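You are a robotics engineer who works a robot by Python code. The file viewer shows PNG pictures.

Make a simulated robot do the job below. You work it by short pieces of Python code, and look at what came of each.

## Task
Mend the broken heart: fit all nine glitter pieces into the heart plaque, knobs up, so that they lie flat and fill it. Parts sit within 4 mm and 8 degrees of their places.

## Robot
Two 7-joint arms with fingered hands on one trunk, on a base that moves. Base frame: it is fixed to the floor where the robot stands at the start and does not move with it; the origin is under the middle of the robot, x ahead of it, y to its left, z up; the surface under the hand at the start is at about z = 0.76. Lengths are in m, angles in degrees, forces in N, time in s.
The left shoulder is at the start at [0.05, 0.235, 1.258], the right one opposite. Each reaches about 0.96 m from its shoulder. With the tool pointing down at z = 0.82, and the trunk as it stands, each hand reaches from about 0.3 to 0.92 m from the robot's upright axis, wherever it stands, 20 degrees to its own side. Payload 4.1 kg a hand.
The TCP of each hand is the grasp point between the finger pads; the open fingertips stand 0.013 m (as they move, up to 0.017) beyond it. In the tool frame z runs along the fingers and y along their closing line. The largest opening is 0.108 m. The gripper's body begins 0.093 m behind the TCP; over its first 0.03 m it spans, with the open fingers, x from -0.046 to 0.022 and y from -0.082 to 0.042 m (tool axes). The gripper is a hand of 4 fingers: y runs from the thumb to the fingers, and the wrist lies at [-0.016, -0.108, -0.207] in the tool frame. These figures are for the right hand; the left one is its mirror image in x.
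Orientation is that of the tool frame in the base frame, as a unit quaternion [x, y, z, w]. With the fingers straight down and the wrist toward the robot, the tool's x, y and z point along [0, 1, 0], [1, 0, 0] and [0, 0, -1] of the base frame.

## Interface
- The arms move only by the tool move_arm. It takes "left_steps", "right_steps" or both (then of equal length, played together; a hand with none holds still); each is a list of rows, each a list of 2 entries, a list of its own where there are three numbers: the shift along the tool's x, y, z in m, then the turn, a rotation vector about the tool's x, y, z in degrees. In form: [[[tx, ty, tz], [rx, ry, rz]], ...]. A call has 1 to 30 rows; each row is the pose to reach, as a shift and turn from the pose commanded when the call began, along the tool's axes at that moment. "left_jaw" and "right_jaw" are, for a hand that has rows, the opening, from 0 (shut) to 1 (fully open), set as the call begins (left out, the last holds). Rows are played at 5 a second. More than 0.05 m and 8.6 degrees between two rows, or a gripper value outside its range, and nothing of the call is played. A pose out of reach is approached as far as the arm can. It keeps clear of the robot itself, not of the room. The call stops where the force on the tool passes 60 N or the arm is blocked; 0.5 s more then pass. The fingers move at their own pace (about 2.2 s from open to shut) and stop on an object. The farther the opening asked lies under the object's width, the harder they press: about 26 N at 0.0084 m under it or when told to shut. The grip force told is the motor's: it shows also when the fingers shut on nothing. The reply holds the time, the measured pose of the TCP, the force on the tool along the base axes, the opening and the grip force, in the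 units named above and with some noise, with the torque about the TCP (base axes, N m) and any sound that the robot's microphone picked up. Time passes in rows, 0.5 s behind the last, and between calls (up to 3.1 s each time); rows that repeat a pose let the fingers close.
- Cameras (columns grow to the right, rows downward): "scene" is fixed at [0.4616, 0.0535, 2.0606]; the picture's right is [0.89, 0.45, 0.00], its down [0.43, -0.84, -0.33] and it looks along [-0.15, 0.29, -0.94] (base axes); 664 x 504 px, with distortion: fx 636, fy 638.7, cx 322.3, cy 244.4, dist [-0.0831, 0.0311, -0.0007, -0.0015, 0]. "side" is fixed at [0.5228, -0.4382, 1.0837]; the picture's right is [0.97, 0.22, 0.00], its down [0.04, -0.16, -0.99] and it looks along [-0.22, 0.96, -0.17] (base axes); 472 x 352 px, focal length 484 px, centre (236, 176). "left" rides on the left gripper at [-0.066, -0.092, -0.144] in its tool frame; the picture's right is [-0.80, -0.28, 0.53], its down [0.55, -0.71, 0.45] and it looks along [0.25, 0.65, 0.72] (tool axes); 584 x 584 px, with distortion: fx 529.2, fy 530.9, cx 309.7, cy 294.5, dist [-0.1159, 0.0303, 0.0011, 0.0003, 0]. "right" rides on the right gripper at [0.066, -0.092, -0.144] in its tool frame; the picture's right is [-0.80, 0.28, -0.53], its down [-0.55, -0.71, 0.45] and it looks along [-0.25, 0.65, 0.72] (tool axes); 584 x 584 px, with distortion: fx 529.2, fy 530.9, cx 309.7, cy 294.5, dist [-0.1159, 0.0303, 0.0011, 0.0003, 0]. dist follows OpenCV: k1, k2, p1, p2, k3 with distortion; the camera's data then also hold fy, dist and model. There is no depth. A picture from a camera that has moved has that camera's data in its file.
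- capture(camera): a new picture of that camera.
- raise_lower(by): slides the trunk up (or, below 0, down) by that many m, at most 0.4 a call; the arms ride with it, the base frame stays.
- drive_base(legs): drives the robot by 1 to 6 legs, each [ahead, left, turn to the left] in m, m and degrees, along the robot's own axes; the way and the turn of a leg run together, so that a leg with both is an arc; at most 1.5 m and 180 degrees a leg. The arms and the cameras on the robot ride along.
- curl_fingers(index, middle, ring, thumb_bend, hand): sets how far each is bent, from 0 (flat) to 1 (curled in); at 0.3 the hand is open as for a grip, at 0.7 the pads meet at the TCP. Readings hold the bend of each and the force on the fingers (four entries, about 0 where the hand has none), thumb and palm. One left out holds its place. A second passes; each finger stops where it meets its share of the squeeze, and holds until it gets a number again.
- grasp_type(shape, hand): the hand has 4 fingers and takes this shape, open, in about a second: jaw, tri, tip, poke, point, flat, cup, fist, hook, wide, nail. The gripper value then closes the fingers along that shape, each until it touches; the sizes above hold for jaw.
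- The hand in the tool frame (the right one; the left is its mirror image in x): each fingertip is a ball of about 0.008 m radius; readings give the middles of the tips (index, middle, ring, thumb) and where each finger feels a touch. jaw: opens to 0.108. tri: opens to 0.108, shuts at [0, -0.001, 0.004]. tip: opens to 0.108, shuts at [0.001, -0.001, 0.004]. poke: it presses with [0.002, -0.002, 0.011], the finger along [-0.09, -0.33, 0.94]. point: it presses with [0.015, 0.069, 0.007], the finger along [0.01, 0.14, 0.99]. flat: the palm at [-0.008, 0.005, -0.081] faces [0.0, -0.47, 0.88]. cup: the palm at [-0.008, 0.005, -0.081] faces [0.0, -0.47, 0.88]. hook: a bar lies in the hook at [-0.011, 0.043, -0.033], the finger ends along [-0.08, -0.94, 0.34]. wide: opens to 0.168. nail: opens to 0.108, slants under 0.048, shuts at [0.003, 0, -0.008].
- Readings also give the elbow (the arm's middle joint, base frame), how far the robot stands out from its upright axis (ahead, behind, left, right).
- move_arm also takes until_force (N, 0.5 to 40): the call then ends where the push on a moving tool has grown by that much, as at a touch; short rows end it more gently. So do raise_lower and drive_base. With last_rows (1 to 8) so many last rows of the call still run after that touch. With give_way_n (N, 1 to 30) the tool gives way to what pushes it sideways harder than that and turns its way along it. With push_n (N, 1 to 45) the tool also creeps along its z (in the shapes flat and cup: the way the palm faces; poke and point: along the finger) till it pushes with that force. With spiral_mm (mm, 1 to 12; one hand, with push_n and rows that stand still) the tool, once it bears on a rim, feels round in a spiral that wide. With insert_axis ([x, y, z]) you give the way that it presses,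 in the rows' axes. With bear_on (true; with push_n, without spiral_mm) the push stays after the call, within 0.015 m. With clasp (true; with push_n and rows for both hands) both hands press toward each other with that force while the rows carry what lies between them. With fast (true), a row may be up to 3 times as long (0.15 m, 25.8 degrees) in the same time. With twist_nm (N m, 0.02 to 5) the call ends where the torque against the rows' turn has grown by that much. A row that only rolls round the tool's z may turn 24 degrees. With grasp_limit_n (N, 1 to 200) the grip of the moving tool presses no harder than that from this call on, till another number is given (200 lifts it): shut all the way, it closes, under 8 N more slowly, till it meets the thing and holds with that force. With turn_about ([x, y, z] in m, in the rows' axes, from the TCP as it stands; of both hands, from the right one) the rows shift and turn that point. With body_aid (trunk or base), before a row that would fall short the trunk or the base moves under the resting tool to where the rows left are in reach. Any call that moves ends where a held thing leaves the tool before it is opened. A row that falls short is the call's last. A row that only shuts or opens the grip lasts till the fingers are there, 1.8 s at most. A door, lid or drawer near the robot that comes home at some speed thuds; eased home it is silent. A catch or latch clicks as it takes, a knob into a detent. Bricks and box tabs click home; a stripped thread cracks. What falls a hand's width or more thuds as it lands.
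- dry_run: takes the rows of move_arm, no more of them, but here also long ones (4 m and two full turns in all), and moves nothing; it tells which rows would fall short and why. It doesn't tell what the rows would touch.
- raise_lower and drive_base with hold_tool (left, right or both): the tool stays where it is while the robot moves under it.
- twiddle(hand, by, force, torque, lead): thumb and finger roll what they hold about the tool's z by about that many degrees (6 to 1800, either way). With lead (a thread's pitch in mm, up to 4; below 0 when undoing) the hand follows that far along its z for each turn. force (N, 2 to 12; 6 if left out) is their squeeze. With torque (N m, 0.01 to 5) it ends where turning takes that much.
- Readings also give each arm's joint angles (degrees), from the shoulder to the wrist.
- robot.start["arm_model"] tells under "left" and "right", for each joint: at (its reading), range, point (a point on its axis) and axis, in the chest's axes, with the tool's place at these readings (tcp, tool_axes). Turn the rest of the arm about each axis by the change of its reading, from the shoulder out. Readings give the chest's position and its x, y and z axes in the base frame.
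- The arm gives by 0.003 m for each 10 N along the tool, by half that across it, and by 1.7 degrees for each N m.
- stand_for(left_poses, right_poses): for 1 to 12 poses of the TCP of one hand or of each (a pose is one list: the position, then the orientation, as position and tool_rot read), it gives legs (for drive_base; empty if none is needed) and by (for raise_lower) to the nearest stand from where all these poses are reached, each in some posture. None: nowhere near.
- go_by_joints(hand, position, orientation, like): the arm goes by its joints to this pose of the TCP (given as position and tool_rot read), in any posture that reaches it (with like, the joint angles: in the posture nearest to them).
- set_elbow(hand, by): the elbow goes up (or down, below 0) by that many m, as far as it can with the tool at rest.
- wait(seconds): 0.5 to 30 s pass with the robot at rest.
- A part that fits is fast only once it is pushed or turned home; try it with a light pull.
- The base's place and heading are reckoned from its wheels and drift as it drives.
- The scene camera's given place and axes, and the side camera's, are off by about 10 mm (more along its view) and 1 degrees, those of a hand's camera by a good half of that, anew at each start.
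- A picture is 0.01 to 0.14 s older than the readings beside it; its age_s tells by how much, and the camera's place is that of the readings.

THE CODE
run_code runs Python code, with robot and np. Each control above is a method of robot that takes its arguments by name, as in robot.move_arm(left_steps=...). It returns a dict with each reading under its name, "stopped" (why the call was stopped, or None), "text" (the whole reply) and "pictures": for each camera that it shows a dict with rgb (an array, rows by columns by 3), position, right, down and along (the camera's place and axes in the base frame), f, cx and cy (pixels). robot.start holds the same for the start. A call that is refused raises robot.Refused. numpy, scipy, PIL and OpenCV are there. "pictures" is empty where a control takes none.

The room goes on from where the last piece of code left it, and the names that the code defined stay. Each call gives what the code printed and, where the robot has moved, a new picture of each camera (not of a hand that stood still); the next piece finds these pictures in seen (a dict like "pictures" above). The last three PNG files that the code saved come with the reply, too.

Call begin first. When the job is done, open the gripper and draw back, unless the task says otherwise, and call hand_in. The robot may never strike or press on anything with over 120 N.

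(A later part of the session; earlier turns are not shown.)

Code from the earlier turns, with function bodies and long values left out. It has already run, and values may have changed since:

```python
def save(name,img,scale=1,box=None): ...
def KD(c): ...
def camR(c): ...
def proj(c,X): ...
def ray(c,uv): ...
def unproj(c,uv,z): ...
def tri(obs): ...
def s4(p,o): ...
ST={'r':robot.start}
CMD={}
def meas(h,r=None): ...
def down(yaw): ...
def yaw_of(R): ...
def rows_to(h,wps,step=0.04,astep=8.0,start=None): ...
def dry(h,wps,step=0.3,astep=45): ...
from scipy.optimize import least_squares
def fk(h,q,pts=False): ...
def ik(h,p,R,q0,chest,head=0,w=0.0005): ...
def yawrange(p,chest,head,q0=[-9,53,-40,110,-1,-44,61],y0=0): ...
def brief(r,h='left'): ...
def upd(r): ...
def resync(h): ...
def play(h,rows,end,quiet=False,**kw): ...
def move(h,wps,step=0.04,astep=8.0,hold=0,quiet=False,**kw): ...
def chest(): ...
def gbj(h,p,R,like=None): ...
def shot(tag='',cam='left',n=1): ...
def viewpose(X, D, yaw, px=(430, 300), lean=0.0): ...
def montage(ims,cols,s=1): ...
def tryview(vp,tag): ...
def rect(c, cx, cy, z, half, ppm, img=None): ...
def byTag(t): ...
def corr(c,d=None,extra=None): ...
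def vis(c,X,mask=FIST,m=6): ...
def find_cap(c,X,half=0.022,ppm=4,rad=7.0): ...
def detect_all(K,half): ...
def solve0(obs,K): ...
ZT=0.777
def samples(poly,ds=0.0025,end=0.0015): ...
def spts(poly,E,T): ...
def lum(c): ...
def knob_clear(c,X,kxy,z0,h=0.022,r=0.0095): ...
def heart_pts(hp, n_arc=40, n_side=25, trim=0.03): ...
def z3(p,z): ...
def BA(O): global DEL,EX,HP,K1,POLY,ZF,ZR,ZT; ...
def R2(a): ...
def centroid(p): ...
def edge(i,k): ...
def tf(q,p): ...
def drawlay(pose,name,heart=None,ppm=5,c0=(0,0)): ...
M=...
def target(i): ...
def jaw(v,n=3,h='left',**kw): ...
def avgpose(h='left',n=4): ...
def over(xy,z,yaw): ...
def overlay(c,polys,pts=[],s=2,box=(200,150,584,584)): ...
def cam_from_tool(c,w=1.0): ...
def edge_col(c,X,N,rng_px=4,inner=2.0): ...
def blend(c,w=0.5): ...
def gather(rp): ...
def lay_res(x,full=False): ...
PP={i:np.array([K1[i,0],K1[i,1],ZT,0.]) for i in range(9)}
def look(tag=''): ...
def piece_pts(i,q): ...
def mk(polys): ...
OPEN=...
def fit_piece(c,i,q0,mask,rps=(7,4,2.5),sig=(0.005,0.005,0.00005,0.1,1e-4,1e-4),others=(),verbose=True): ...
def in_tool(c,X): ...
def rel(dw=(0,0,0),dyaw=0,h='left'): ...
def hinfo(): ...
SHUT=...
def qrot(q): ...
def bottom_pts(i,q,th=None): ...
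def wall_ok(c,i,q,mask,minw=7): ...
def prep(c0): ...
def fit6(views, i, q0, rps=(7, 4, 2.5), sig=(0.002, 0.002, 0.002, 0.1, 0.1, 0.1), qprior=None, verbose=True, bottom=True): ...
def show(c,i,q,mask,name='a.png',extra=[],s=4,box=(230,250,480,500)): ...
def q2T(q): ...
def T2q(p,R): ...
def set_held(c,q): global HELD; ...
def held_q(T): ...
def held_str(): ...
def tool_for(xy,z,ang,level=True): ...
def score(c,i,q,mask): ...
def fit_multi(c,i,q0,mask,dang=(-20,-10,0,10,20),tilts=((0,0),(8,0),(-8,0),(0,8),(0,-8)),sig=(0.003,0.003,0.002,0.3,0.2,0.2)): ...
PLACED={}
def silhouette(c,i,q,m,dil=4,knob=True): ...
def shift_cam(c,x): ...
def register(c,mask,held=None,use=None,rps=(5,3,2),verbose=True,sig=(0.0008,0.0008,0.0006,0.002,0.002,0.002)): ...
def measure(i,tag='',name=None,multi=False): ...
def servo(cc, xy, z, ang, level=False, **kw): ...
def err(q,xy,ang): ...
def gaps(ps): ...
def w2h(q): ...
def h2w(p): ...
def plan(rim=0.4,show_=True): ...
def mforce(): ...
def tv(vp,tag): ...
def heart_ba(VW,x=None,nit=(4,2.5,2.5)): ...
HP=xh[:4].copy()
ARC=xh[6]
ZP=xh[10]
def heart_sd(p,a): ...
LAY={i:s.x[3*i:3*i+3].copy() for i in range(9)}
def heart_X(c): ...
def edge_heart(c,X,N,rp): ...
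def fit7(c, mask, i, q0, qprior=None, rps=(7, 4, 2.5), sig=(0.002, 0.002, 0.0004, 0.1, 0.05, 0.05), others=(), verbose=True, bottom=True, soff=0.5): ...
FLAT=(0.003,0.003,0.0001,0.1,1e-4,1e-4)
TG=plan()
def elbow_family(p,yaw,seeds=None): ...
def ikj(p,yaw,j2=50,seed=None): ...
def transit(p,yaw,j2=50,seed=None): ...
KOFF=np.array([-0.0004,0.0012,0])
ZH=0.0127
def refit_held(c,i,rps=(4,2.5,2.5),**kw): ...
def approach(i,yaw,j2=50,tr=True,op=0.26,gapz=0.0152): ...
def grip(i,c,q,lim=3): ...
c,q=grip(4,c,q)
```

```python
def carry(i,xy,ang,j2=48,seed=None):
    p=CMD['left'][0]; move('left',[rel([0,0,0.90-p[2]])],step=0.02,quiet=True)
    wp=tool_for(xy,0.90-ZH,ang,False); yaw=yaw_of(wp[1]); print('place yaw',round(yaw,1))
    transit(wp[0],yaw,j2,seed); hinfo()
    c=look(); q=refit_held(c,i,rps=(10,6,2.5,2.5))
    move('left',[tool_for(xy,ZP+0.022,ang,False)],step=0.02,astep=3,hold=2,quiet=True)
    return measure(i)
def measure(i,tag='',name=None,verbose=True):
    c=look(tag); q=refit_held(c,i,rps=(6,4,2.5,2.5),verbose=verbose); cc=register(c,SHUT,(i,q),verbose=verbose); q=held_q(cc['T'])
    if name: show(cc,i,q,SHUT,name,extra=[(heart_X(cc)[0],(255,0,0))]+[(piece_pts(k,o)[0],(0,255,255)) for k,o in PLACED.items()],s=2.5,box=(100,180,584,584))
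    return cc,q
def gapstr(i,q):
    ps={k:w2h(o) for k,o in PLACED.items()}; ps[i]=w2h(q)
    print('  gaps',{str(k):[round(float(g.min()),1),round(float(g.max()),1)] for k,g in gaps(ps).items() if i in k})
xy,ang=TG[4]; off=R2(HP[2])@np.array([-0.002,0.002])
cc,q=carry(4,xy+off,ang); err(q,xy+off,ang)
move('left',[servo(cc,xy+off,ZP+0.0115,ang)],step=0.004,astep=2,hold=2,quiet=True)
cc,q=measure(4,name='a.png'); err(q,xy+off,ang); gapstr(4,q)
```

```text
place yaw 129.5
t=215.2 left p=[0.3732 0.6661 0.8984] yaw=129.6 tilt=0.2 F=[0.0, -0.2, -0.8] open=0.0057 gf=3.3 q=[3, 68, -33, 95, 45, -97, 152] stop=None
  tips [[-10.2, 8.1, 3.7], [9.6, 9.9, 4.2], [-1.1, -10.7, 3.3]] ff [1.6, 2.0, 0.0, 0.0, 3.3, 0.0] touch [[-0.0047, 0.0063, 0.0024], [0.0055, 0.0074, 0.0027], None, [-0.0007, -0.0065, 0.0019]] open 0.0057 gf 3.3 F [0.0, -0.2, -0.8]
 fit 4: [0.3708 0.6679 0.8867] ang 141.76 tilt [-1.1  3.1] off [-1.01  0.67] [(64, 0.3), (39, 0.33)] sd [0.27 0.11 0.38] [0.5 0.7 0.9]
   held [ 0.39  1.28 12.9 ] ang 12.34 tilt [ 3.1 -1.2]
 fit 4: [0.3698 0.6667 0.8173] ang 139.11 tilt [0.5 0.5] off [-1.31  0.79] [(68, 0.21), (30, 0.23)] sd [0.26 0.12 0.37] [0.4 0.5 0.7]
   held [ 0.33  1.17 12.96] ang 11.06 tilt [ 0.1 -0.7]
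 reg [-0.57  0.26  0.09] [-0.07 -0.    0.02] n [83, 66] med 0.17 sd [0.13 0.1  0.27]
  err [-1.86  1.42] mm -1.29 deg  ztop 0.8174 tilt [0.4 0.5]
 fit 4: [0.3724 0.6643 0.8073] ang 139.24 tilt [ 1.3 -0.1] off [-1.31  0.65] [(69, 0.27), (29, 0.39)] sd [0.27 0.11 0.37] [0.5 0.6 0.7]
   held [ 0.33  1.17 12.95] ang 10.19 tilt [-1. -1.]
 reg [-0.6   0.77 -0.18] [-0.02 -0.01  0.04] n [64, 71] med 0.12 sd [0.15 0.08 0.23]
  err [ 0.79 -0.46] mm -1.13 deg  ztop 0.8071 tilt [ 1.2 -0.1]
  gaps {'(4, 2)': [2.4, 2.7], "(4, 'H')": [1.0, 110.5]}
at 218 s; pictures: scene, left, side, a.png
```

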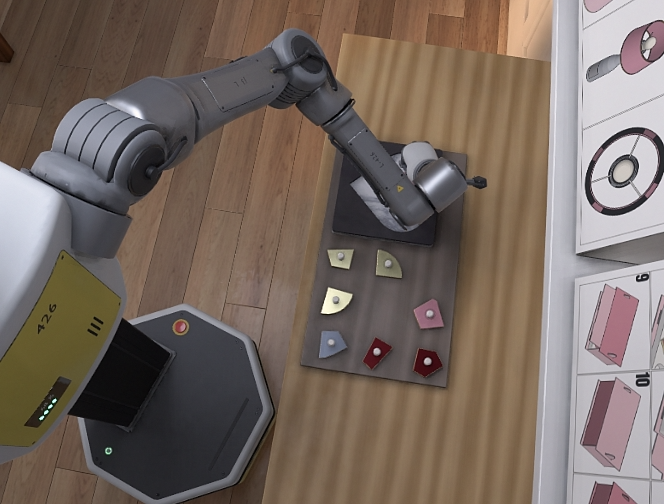

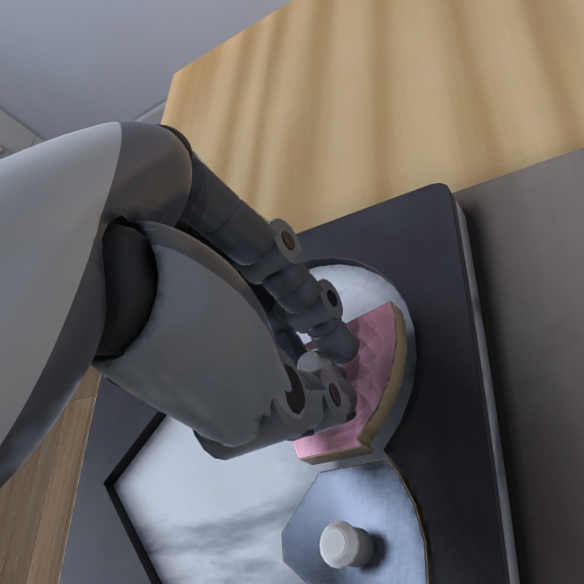

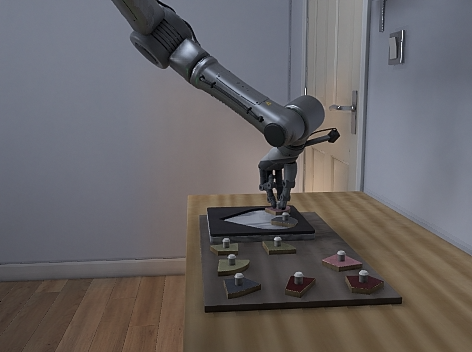

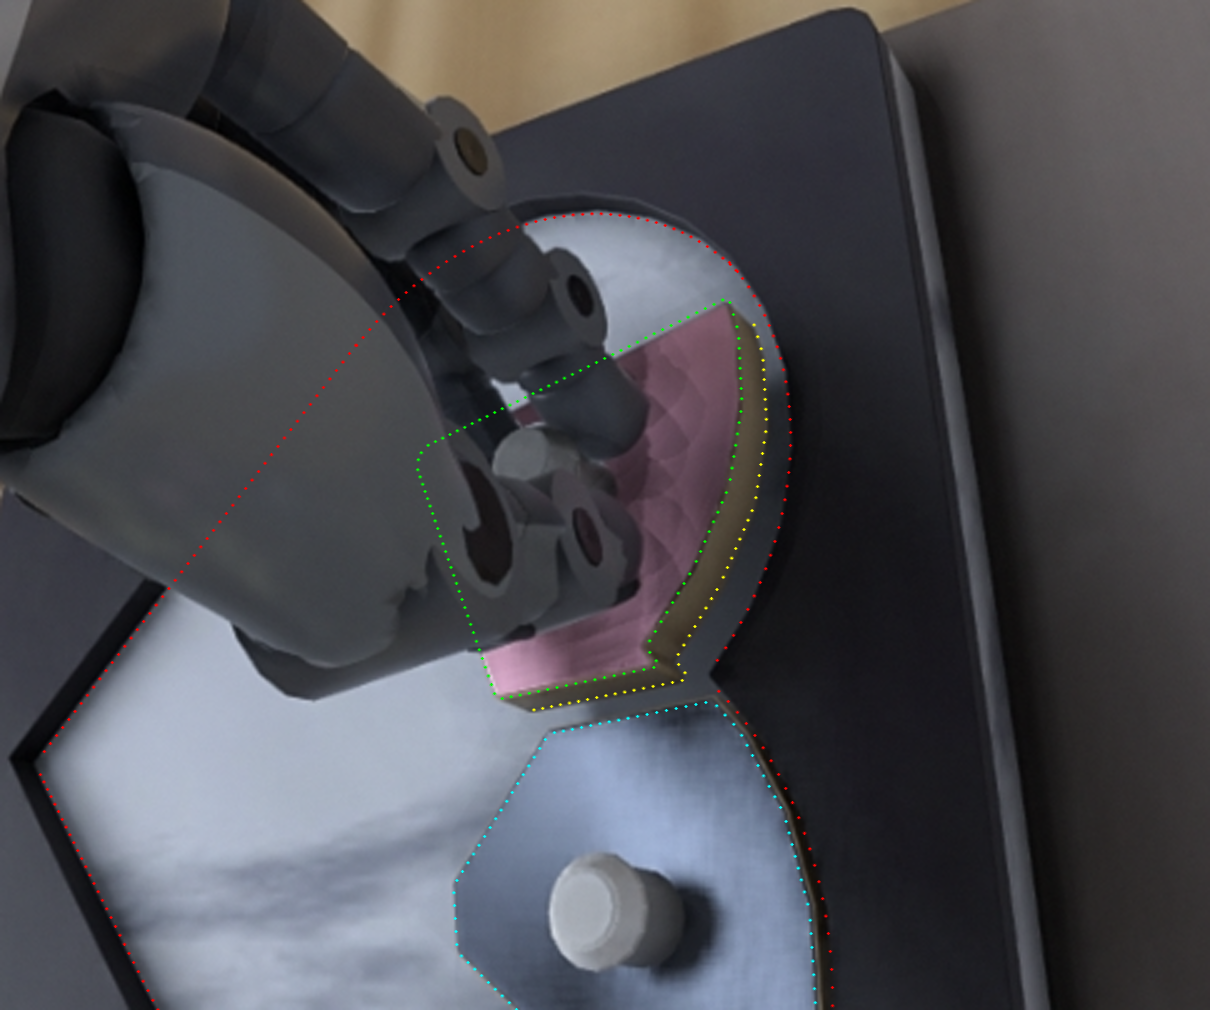

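```python
def heart_poly(a):
    h=a/np.sqrt(2); an=np.radians(np.linspace(135,-45,61)); r=a/2+ARC*1000*np.clip(np.minimum(135-np.degrees(an),90)/3,0,1)
    up=np.c_[h/2+r*np.cos(an),h/2+r*np.sin(an)]; up[-1]=[h+ARC*1414,0]
    return np.vstack([[-h,0],up,(up*[1,-1])[::-1][1:]])
def poly_sd(P_,pts):
    a=P_; b=np.roll(P_,-1,0); d=b-a; t=np.clip(((pts[:,None]-a)*d).sum(2)/(d*d).sum(1),0,1)
    dist=np.linalg.norm(pts[:,None]-(a+t[...,None]*d),axis=2).min(1)
    y=pts[:,1:2]; cond=((a[:,1]>y)!=(b[:,1]>y))&(pts[:,0:1]<a[:,0]+(y-a[:,1])*d[:,0]/np.where(d[:,1]==0,1e-12,d[:,1]))
    return np.where(cond.sum(1)%2==1,-dist,dist)
HPOLY=heart_poly(HP[3]*1000)
def heart_sd(p,a): return poly_sd(HPOLY,np.atleast_2d(p))
def step(i,cc,xy,z,ang,gain=1.0,uf=None,name=None,hold=3,level=False):
    p,R=servo(cc,xy,z,ang,level); p0=CMD['left'][0]; d=p-p0; d[:2]*=gain
    wps=[(p0+[d[0],d[1],max(d[2],0)],R),(p0+d,R)] if d[2]<-0.002 else [(p0+d,R)]
    kw={} if uf is None else {'until_force':uf}
    move('left',wps,step=0.0015,astep=1.5,hold=hold,quiet=True,**kw); F=mforce()
    cc,q=measure(i,name=name,verbose=False); print('  F',F,ST['r']['left_finger forces']); err(q,xy,ang); gapstr(i,q); return cc,q
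cc,q=step(4,cc,xy+off,ZP+0.005,ang,uf=4)
cc,q=step(4,cc,xy+off*0.6,ZP+0.0012,ang,uf=4,name='a.png')
```

```text
held [ 0.28  0.7  12.93] ang 9.96 tilt [-2.6 -0.2]
  F [-0.25 -0.34 -0.32] [1.6, 2.3, 0.0, 0.0, 3.3, 0.1]
  err [-0.64 -0.81] mm -0.11 deg  ztop 0.8001 tilt [ 1.6 -1.7]
  gaps {'(4, 2)': [2.7, 2.8], "(4, 'H')": [1.8, 4.3]}
   held [ 0.34  0.7  12.95] ang 10.10 tilt [-2.5 -0.2]
  F [-0.11 -0.11 -0.3 ] [1.5, 2.1, 0.1, 0.1, 3.5, 0.0]
  err [0.1  0.22] mm 0.05 deg  ztop 0.7969 tilt [ 1.6 -1.7]
  gaps {'(4, 2)': [2.4, 2.7], "(4, 'H')": [0.1, 2.7]}
at 221 s; pictures: scene, left, side, a.png
```

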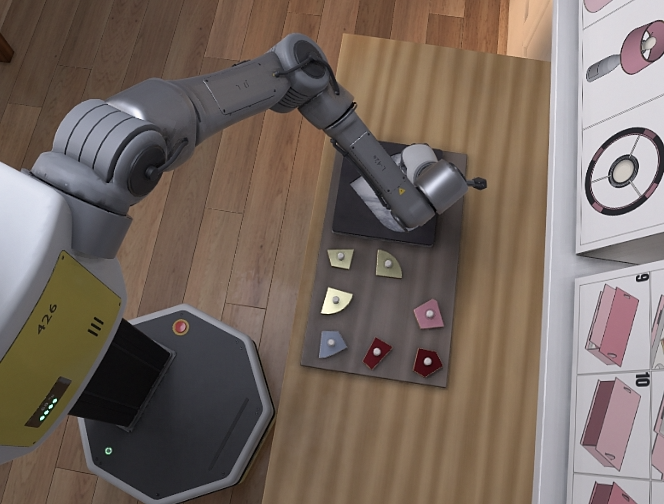

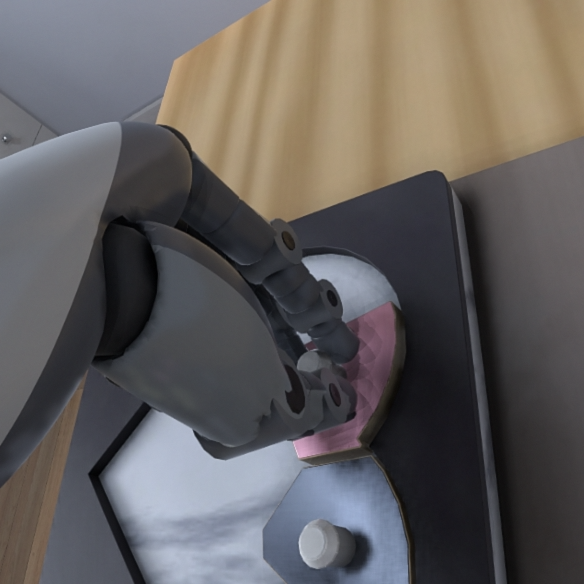

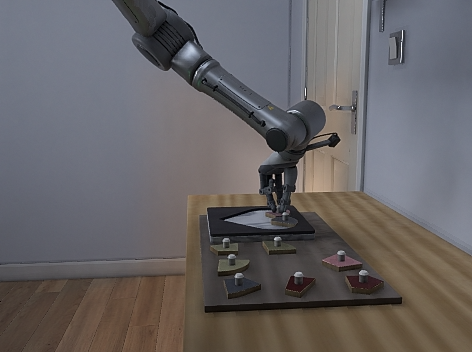

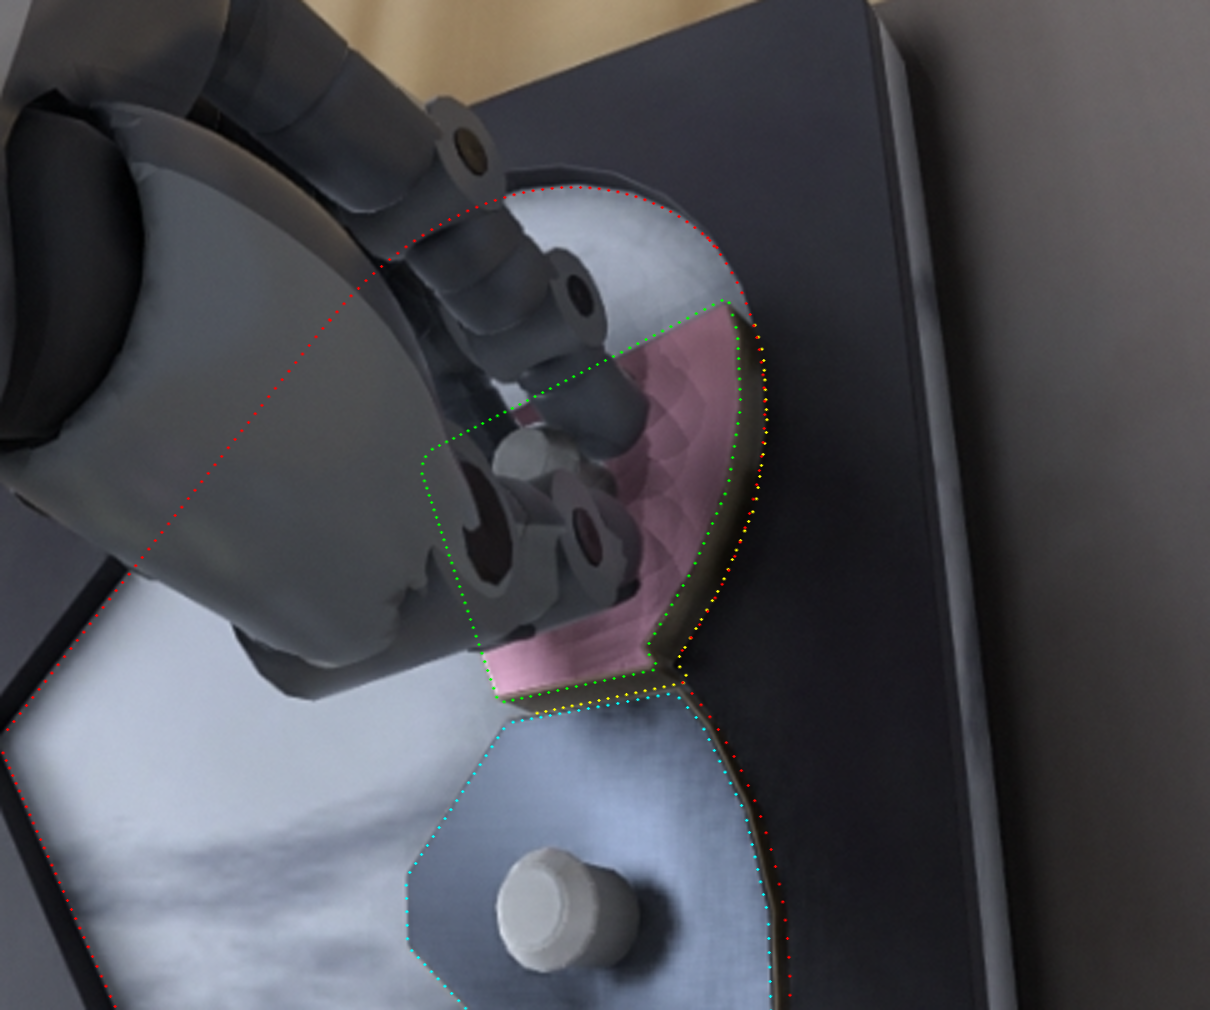

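```python
LAST=(0,8)
def plan(rim=0.3,show_=True,free=None):
    free=[i for i in range(9) if i not in PLACED] if free is None else free; fixed={i:w2h(q) for i,q in PLACED.items() if i not in free}
    def f(x):
        ps={**fixed,**{i:x[3*k:3*k+3] for k,i in enumerate(free)}}; R=[]
        for k,g in gaps(ps).items():
            if k[1]=='H': R+=list(np.exp(-(g-rim)/0.2)*0.3/np.sqrt(len(g)))
            elif k[0] in LAST or k[1] in LAST: R+=list(np.exp(-(g-1)/1.0))
            else: R+=list(np.exp(-(g-0.5)/0.3)*0.3)
        return np.r_[R,(x-x0)*np.tile([0.03,0.03,5],len(free))]
    x0=np.concatenate([LAY[i] for i in free]); s=least_squares(f,x0,max_nfev=40)
    ps={**fixed,**{i:s.x[3*k:3*k+3] for k,i in enumerate(free)}}
    if show_: print({str(k):[round(float(g.min()),1),round(float(g.max()),1)] for k,g in gaps(ps).items()})
    return {i:h2w(ps[i]) for i in free}
TG=plan()
for i in TG: print(i,TG[i][0].round(4),((TG[i][0]-target(i)[0])*1000).round(2),round(np.degrees(TG[i][1])-target(i)[1],2))
xy,ang=TG[4]
for k in range(3):
    cc,q=step(4,cc,xy,ZP+0.001,ang,gain=0.7)
    if np.linalg.norm(q[:2]-xy)<0.00035 and abs(q[3]-ang)<0.008: break
```

```text
{'(4, 8)': [1.6, 1.6], '(4, 3)': [0.5, 1.2], '(4, 2)': [0.8, 1.1], '(8, 2)': [1.1, 1.3], '(2, 5)': [0.9, 1.0], '(8, 5)': [1.4, 2.2], '(2, 1)': [0.7, 1.4], '(5, 1)': [0.5, 0.7], '(3, 6)': [0.5, 0.9], '(6, 8)': [1.3, 1.9], '(6, 0)': [2.2, 2.3], '(0, 8)': [1.2, 1.2], '(5, 7)': [0.6, 0.8], '(0, 7)': [1.4, 1.6], "(0, 'H')": [0.2, 0.2], "(1, 'H')": [0.1, 0.7], "(2, 'H')": [0.2, 0.8], "(3, 'H')": [0.2, 0.6], "(4, 'H')": [0.1, 0.9], "(5, 'H')": [0.3, 0.3], "(6, 'H')": [0.1, 0.6], "(7, 'H')": [0.2, 1.9]}
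0 [0.2867 0.632 ] [-0.66 -0.01] -0.15
1 [0.3805 0.5654] [ 0.59 -0.19] 0.34
3 [0.3487 0.7018] [0.42 0.49] -0.45
4 [0.3737 0.6642] [0.31 0.44] -0.01
5 [0.3331 0.5797] [ 0.6  -0.95] 0.16
6 [0.3083 0.6769] [0.2  1.16] -0.61
7 [0.2801 0.5948] [ 0.7 -1. ] -0.03
8 [0.3376 0.6304] [-0.27 -0.02] -0.24
   held [ 0.88  0.94 12.9 ] ang 10.53 tilt [-0.8  0.5]
  F [ 0.16 -0.02 -0.23] [1.6, 2.1, 0.1, 0.1, 3.4, 0.0]
  err [-1.4   0.15] mm 0.36 deg  ztop 0.7966 tilt [-0.1 -0.8]
  gaps {'(4, 2)': [1.4, 1.8], "(4, 'H')": [0.7, 2.3]}
   held [ 0.69  0.79 12.88] ang 9.80 tilt [-1.9  0.2]
  F [-0.47  0.18 -0.38] [1.5, 2.2, 0.1, 0.1, 3.4, 0.1]
  err [0.19 0.01] mm -0.40 deg  ztop 0.7963 tilt [ 0.9 -1.4]
  gaps {'(4, 2)': [0.9, 1.0], "(4, 'H')": [-0.2, 0.8]}
at 223 s; pictures: scene, side
```

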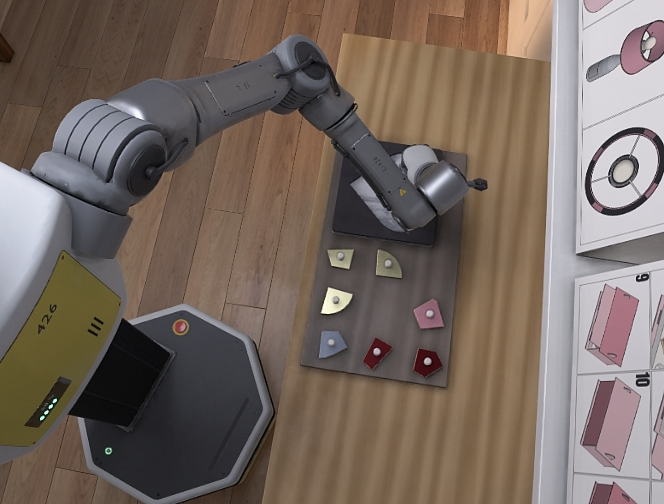

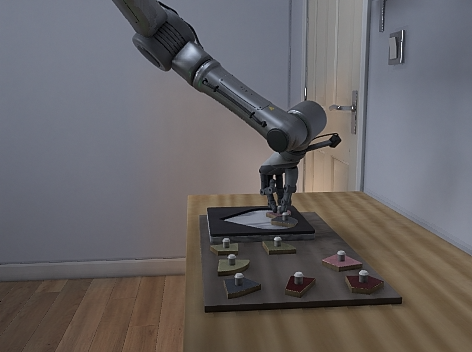

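```python
def setdown(i,maxn=5,thr=0.5):
    for k in range(maxn):
        move('left',[rel([0,0,-0.0005])],hold=4,quiet=True); F=mforce(); cc,q=measure(i,verbose=False); print('  F',F,'ztop',q[2].round(4))
        if F[2]>thr: break
    return cc,q
def fit_all(c,mask,ids,verbose=True):
    # camera from the recess's outline and the placed pieces, then each piece
    cc=register(c,mask,use=[k for k in PLACED if k not in ids],verbose=verbose); out={}
    for i in ids:
        if vis(cc,piece_pts(i,PLACED[i])[0],mask).mean()<0.45: continue
        out[i]=fit7(cc,mask,i,np.r_[PLACED[i][:2],ZP,PLACED[i][3],0,0],rps=(4,2.5,2.5),sig=FLAT,others=[o for k,o in PLACED.items() if k!=i],bottom=False,verbose=verbose)
    return cc,out
def release(i,q,op=0.2,name='a.png'):
    r=jaw(op,5); hinfo()
    move('left',[rel([0,0,0.01]),rel([0,0,0.04])],step=0.005,hold=1,quiet=True); jaw(0.28,2)
    PLACED[i]=np.r_[q[:2],ZP,q[3],0,0]
    c=look(f'after{i}'); cc,out=fit_all(c,OPEN,[i]); PLACED[i]=out[i]; print(' moved on release',((out[i][:2]-q[:2])*1000).round(2),np.degrees(out[i][3]-q[3]).round(2)); gapstr(i,out[i])
    show(cc,i,out[i],OPEN,name,extra=[(heart_X(cc)[0],(255,0,0))]+[(piece_pts(k,o)[0],(0,255,255)) for k,o in PLACED.items() if k!=i],s=2.5,box=(100,180,584,584))
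cc,q=setdown(4); err(q,xy,ang); release(4,q); err(PLACED[4],xy,ang)
```

```text
held [ 0.73  0.77 12.85] ang 9.62 tilt [-1.6  0.4]
  F [-0.72 -0.39  0.07] ztop 0.796
   held [ 0.73  0.76 12.85] ang 9.48 tilt [-1.6  0.4]
  F [-0.43  0.05  0.06] ztop 0.796
   held [ 0.63  1.19 12.91] ang 7.65 tilt [-2.3 -2.4]
  F [-0.58  0.14  1.63] ztop 0.7954
  err [0.15 0.2 ] mm -2.45 deg  ztop 0.7954 tilt [ 3.3 -0.1]
  tips [[-8.7, 18.5, 3.5], [10.3, 17.2, 3.4], [0.0, -16.4, 1.4]] ff [1.1, 0.0, 0.0, 0.0, 0.0, 0.1] touch [[-0.0117, 0.02, 0.0127], None, None, None] open 0.0215 gf 1.8 F [-0.27, 0.11, 1.26]
 reg [-0.53 -0.4   0.33] [-0.05  0.07  0.05] n [68, 72] med 0.13 sd [0.14 0.13 0.25]
 fit 4: [0.3743 0.6645 0.7954] ang 140.97 tilt [-0. -0.] off [-0.51  0.  ] [(91, 0.33)] sd [0.09 0.06 0.1 ] [0.2 0.  0. ]
 moved on release [0.47 0.1 ] 2.91
  gaps {'(4, 2)': [0.7, 1.2], "(4, 'H')": [-0.4, 0.4]}
  err [0.62 0.3 ] mm 0.46 deg  ztop 0.7954 tilt [-0. -0.]
at 232 s; pictures: scene, left, side, a.png
```

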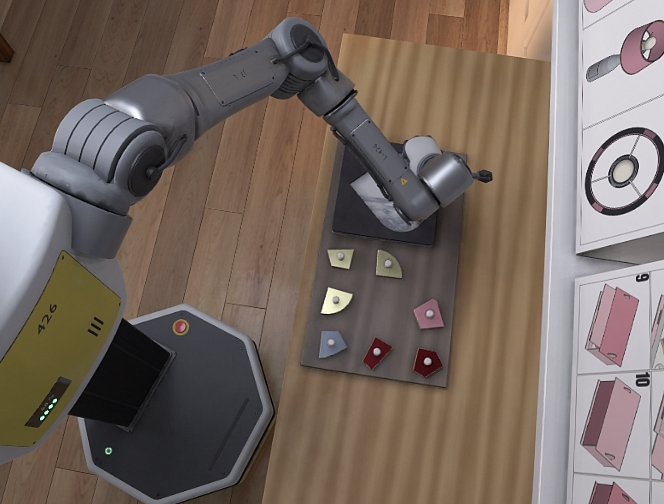

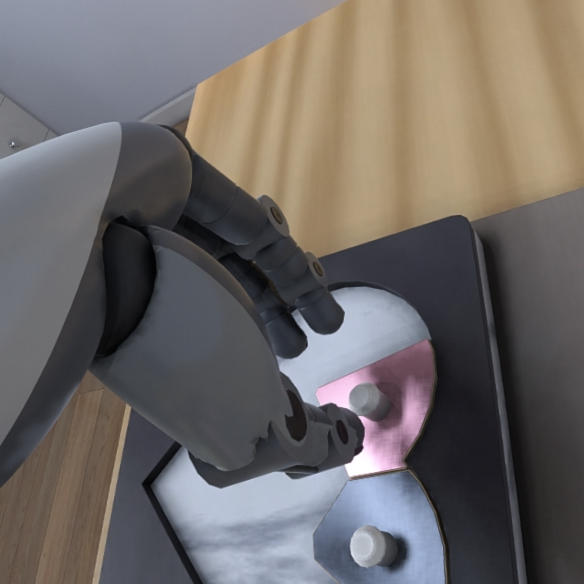

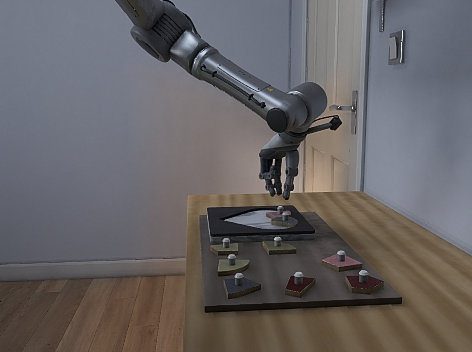

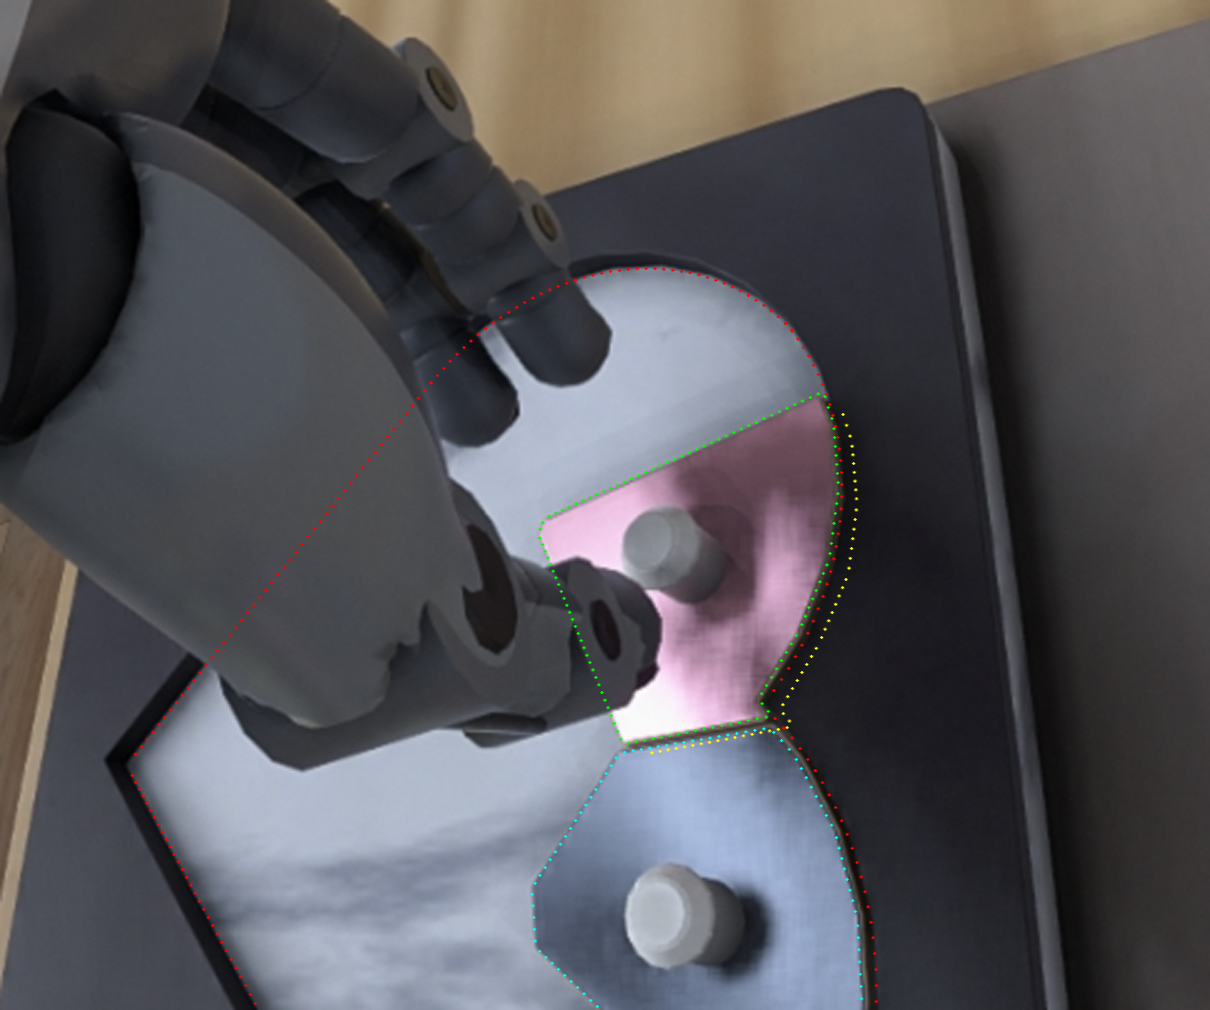

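```python
def refit_held(c,i,rps=(4,2.5,2.5),**kw):
    q=held_q(c['T']); qp=q.copy(); k=HELD[0].copy(); k[2]=ZH; qp[:3]=c['T'][0]+c['T'][1].apply(k)
    low=q[2]<ZP+0.0095 and np.linalg.norm(q[:2]-HP[:2])<0.11
    if not low: qp[4:]=0.5*qp[4:]
    st=0.02 if low else 0.04
    q=fit7(c,SHUT,i,q,qprior=qp,rps=rps,sig=(0.002,0.002,0.0003,0.2,st,st),bottom=not low,others=[o for k_,o in PLACED.items() if k_!=i],**kw); set_held(c,q); print('  ',held_str()); return q
ZH=0.0129
def up(z=0.90): 
    p,R=CMD['left']; move('left',[(np.r_[p[:2],z],down(yaw_of(R)))],step=0.025,quiet=True)
up(); c,q=approach(3,-18,48); c,q=grip(3,c,q); show(c,3,q,SHUT);
```

```text
t=235.5 left p=[0.3327 0.3481 0.8998] yaw=-18.0 tilt=0.4 F=[0.9, 0.6, -1.0] open=0.0304 gf=0.0 q=[-26, 61, -32, 129, 4, -39, 42] stop=None
 fit 3: [0.3336 0.3478 0.7807] ang -0.07 tilt [0. 0.] off [-0.57  1.1 ] [(85, 0.08), (37, 0.1)] sd [0.07 0.14 0.1 ] [0.1 0.  0. ]
  knob in tool [ 0.31  2.41 40.53]
  knob in tool [-1.38  0.66 21.68]
  knob in tool [-0.08  1.3  16.39]
  knob in tool [-0.22  1.62 15.45]
t=240.6 left p=[0.3325 0.3474 0.7965] yaw=-17.8 tilt=0.3 F=[0.9, 0.0, -0.2] open=0.0286 gf=0.0 q=[-23, 50, -35, 111, 1, -29, 37] stop=None
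  tips [[-8.7, 20.8, 4.1], [8.5, 21.5, 4.4], [0.7, -21.4, 2.5]] ff [0.1, 0.0, 0.0, 0.1, 0.0, 0.0] touch None open 0.0286 gf 0.0 F [-0.06, -0.01, 0.01]
  tips [[-10.4, 11.0, 4.8], [9.8, 8.8, 3.4], [-0.6, -11.4, 2.6]] ff [2.7, 2.3, 0.0, 0.1, 4.4, 0.0] touch [[-0.006, 0.008, 0.0017], [0.0038, 0.0054, 0.0021], None, [-0.0026, -0.005, 0.0015]] open 0.0074 gf 7.0 F [0.18, -0.12, -0.03]
  tips [[-9.0, 11.4, 4.3], [8.6, 8.8, 4.2], [-0.6, -11.4, 2.6]] ff [2.2, 2.2, 0.0, 0.1, 1.9, 0.0] touch [[-0.0051, 0.0081, 0.0022], [0.0039, 0.0064, 0.0042], None, [-0.0017, -0.0059, 0.0023]] open 0.0052 gf 3.0 F [0.02, -0.02, -0.21]
 fit 3: [0.3333 0.3462 0.7833] ang 1.92 tilt [-0.9  0.7] off [0.06 1.12] [(71, 0.08), (37, 0.09)] sd [0.26 0.12 0.29] [0.5 0.9 0.6]
   held [-1.3   2.29 12.8 ] ang 19.78 tilt [-0.9  0.5]
  tips [[-9.8, 11.1, 5.0], [8.6, 8.8, 4.2], [-0.1, -10.5, 3.9]] ff [2.4, 1.2, 0.0, 0.0, 3.1, 0.0] touch [[-0.0066, 0.0073, 0.0026], [0.0041, 0.0052, 0.0042], None, [-0.0022, -0.0079, 0.0029]] open 0.0031 gf 3.2 F [0.06, 0.01, 0.06]
 fit 3: [0.3322 0.3445 0.7951] ang 0.41 tilt [1.  2.3] off [-0.07  1.05] [(71, 0.1), (37, 0.08)] sd [0.26 0.11 0.29] [0.5 0.9 0.6]
   held [-1.25  1.3  12.83] ang 18.34 tilt [0.5 2.5]
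at 247 s; pictures: scene, left, side, a.png
```

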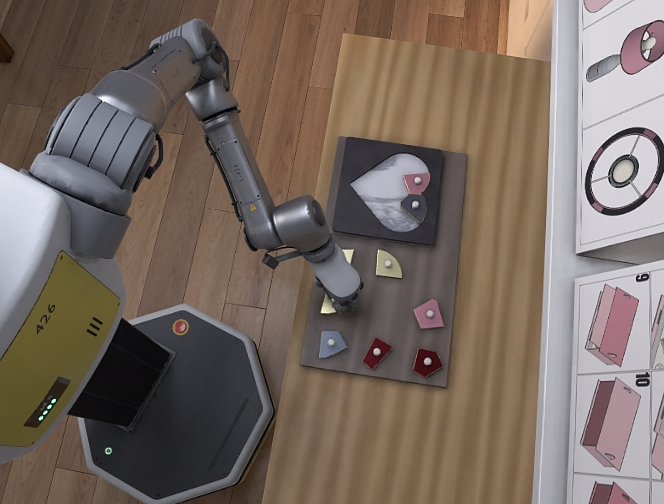

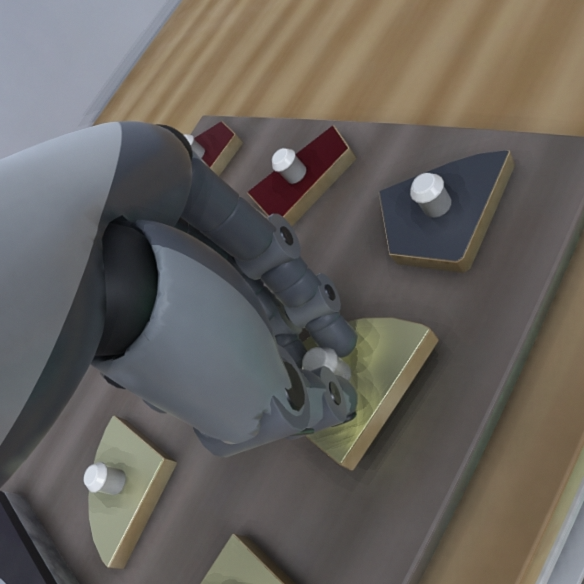

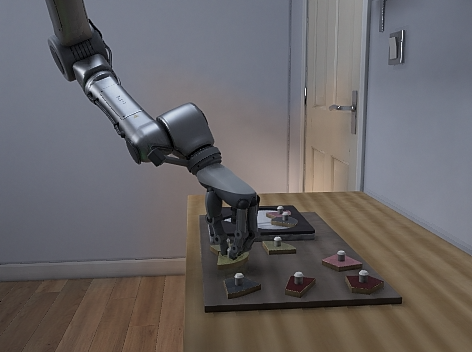

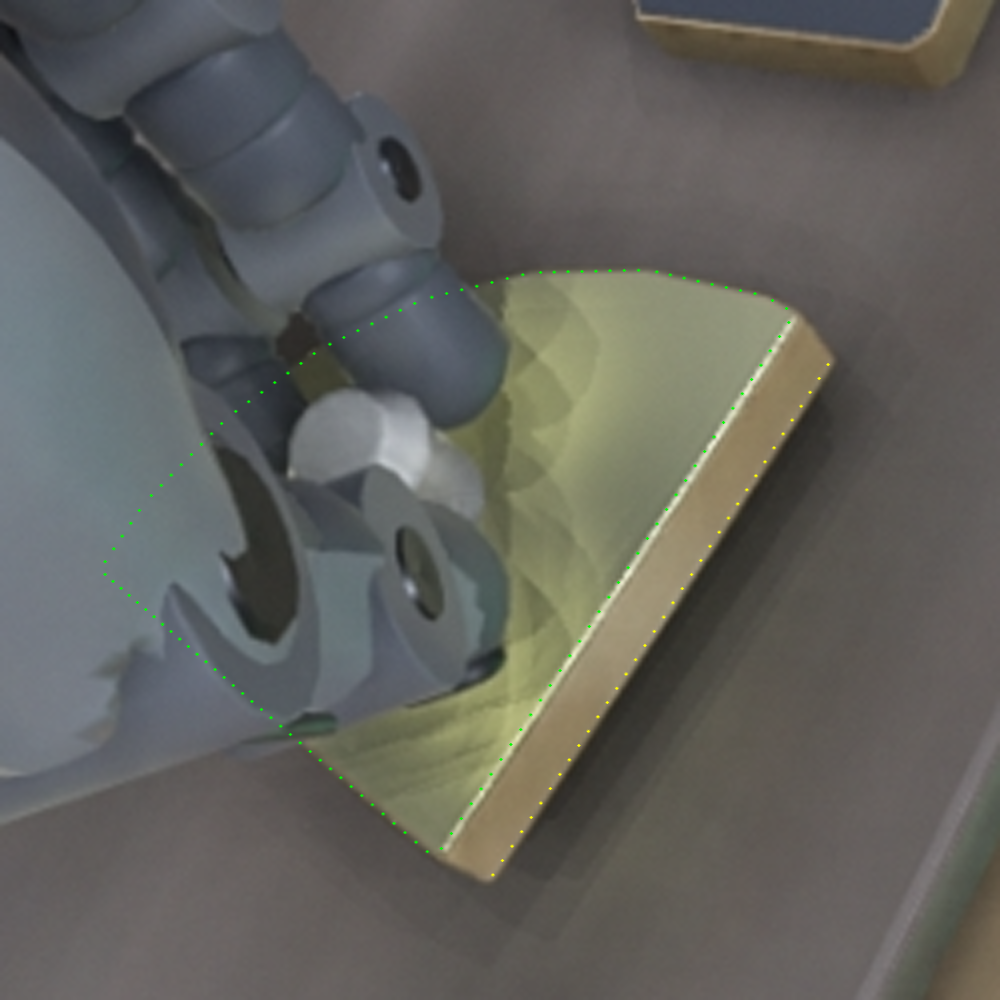

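```python
def entry_off(i,xy,ang,want=2.2):
    # offset of the entry pose that gives the largest least gap (up to want mm) at the least shift
    ps={k:w2h(o) for k,o in PLACED.items() if k!=i}; best=None
    for dx in np.arange(-4,4.01,0.25):
        for dy in np.arange(-4,4.01,0.25):
            ps[i]=w2h(np.r_[xy+np.array([dx,dy])/1000,0,ang])
            g=min(v.min() for k,v in gaps({k:v for k,v in ps.items() if k==i or k in NB[i]}).items() if i in k)
            sc=min(g,want)-0.08*np.hypot(dx,dy)
            if best is None or sc>best[0]: best=(sc,np.array([dx,dy])/1000,g)
    print('entry offset',best[1]*1000,'gap',round(best[2],2)); return best[1]
NB={i:[b[0] for a,b in M if a[0]==i]+[a[0] for a,b in M if b[0]==i] for i in range(9)}
def hover(i,cc,xy,ang,tol=0.0007,z=None,n=4):
    z=ZP+0.0115 if z is None else z
    for k in range(n):
        cc,q=step(i,cc,xy,z,ang,gain=1.0 if k==0 else 0.7)
        if np.linalg.norm(q[:2]-xy)<tol and abs((q[3]-ang+np.pi)%(2*np.pi)-np.pi)<0.017: break
    return cc,q
TG=plan(); xy,ang=TG[3]; off=entry_off(3,xy,ang)
cc,q=carry(3,xy+off,ang); err(q,xy+off,ang)
cc,q=hover(3,cc,xy+off,ang)
cc,q=step(3,cc,xy+off,ZP+0.005,ang,uf=4,gain=0.7,name='a.png')
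```

```text
{'(4, 8)': [1.8, 2.2], '(4, 3)': [0.5, 1.5], '(4, 2)': [0.7, 1.2], '(8, 2)': [1.1, 1.2], '(2, 5)': [1.0, 1.1], '(8, 5)': [1.5, 2.4], '(2, 1)': [0.8, 1.4], '(5, 1)': [0.5, 0.7], '(3, 6)': [0.5, 1.0], '(6, 8)': [1.3, 1.7], '(6, 0)': [2.0, 2.2], '(0, 8)': [1.2, 1.4], '(5, 7)': [0.6, 0.9], '(0, 7)': [1.4, 1.6], "(0, 'H')": [0.2, 0.3], "(1, 'H')": [0.1, 0.7], "(2, 'H')": [0.2, 0.8], "(3, 'H')": [0.2, 0.6], "(4, 'H')": [-0.4, 0.4], "(5, 'H')": [0.3, 0.3], "(6, 'H')": [0.1, 0.6], "(7, 'H')": [0.2, 1.8]}
entry offset [-0.25 -0.25] gap 0.36
place yaw 91.1
t=250.3 left p=[0.3472 0.7018 0.9001] yaw=90.9 tilt=0.0 F=[-0.3, 0.7, 0.2] open=0.0037 gf=3.1 q=[-17, 66, -18, 100, 22, -76, 118] stop=None
  tips [[-9.8, 11.1, 5.0], [8.6, 8.8, 4.2], [-0.6, -11.1, 2.5]] ff [2.5, 1.4, 0.0, 0.0, 3.4, 0.0] touch [[-0.0067, 0.0066, 0.0031], [0.0041, 0.0054, 0.004], None, [-0.0024, -0.0069, 0.0028]] open 0.0037 gf 3.1 F [-0.3, 0.7, 0.2]
 fit 3: [0.3479 0.7033 0.887 ] ang 109.19 tilt [-2.3  1.3] off [-0.44  0.17] [(71, 0.17), (37, 0.11)] sd [0.17 0.22 0.29] [0.6 0.6 1.1]
   held [-1.85  1.45 12.96] ang 18.19 tilt [1.4 2.3]
 fit 3: [0.3478 0.7034 0.8164] ang 109.77 tilt [-0.6  2.4] off [-0.61 -0.32] [(71, 0.14), (37, 0.12)] sd [0.16 0.21 0.29] [0.5 0.5 0.9]
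   held [-1.62  1.31 13.03] ang 18.87 tilt [2.2 0.7]
 reg [-1.06 -0.24  0.48] [-0.02 -0.04  0.01] n [29, 24, 121] med 0.33 sd [0.1  0.11 0.22]
  err [-1.67  1.5 ] mm 0.40 deg  ztop 0.8169 tilt [-0.6  2.3]
   held [-1.68  1.27 12.98] ang 18.82 tilt [1.8 1.5]
  F [-0.12 -0.21  0.2 ] [2.4, 1.4, 0.0, 0.0, 3.5, 0.0]
  err [-0.86 -1.45] mm 0.35 deg  ztop 0.8073 tilt [-1.4  1.9]
  gaps {'(4, 3)': [-0.2, 0.5], "(3, 'H')": [1.4, 2.3]}
   held [-1.65  1.26 13.01] ang 18.99 tilt [1.9 0.7]
  F [ 0.   -0.14 -0.09] [2.4, 1.4, 0.0, 0.0, 3.2, 0.0]
  err [-0.17 -0.27] mm 0.04 deg  ztop 0.8065 tilt [-0.6  2.1]
  gaps {'(4, 3)': [0.3, 1.2], "(3, 'H')": [0.5, 1.1]}
   held [-1.57  1.23 12.96] ang 19.70 tilt [1.7 1.3]
  F [ 0.13 -0.05 -0.22] [2.3, 1.4, 0.1, 0.0, 3.3, 0.1]
  err [ 0.67 -0.42] mm 0.68 deg  ztop 0.8010 tilt [-1.3  1.8]
  gaps {'(4, 3)': [0.1, 0.4], "(3, 'H')": [-0.0, 1.6]}
at 259 s; pictures: scene, left, side, a.png
```

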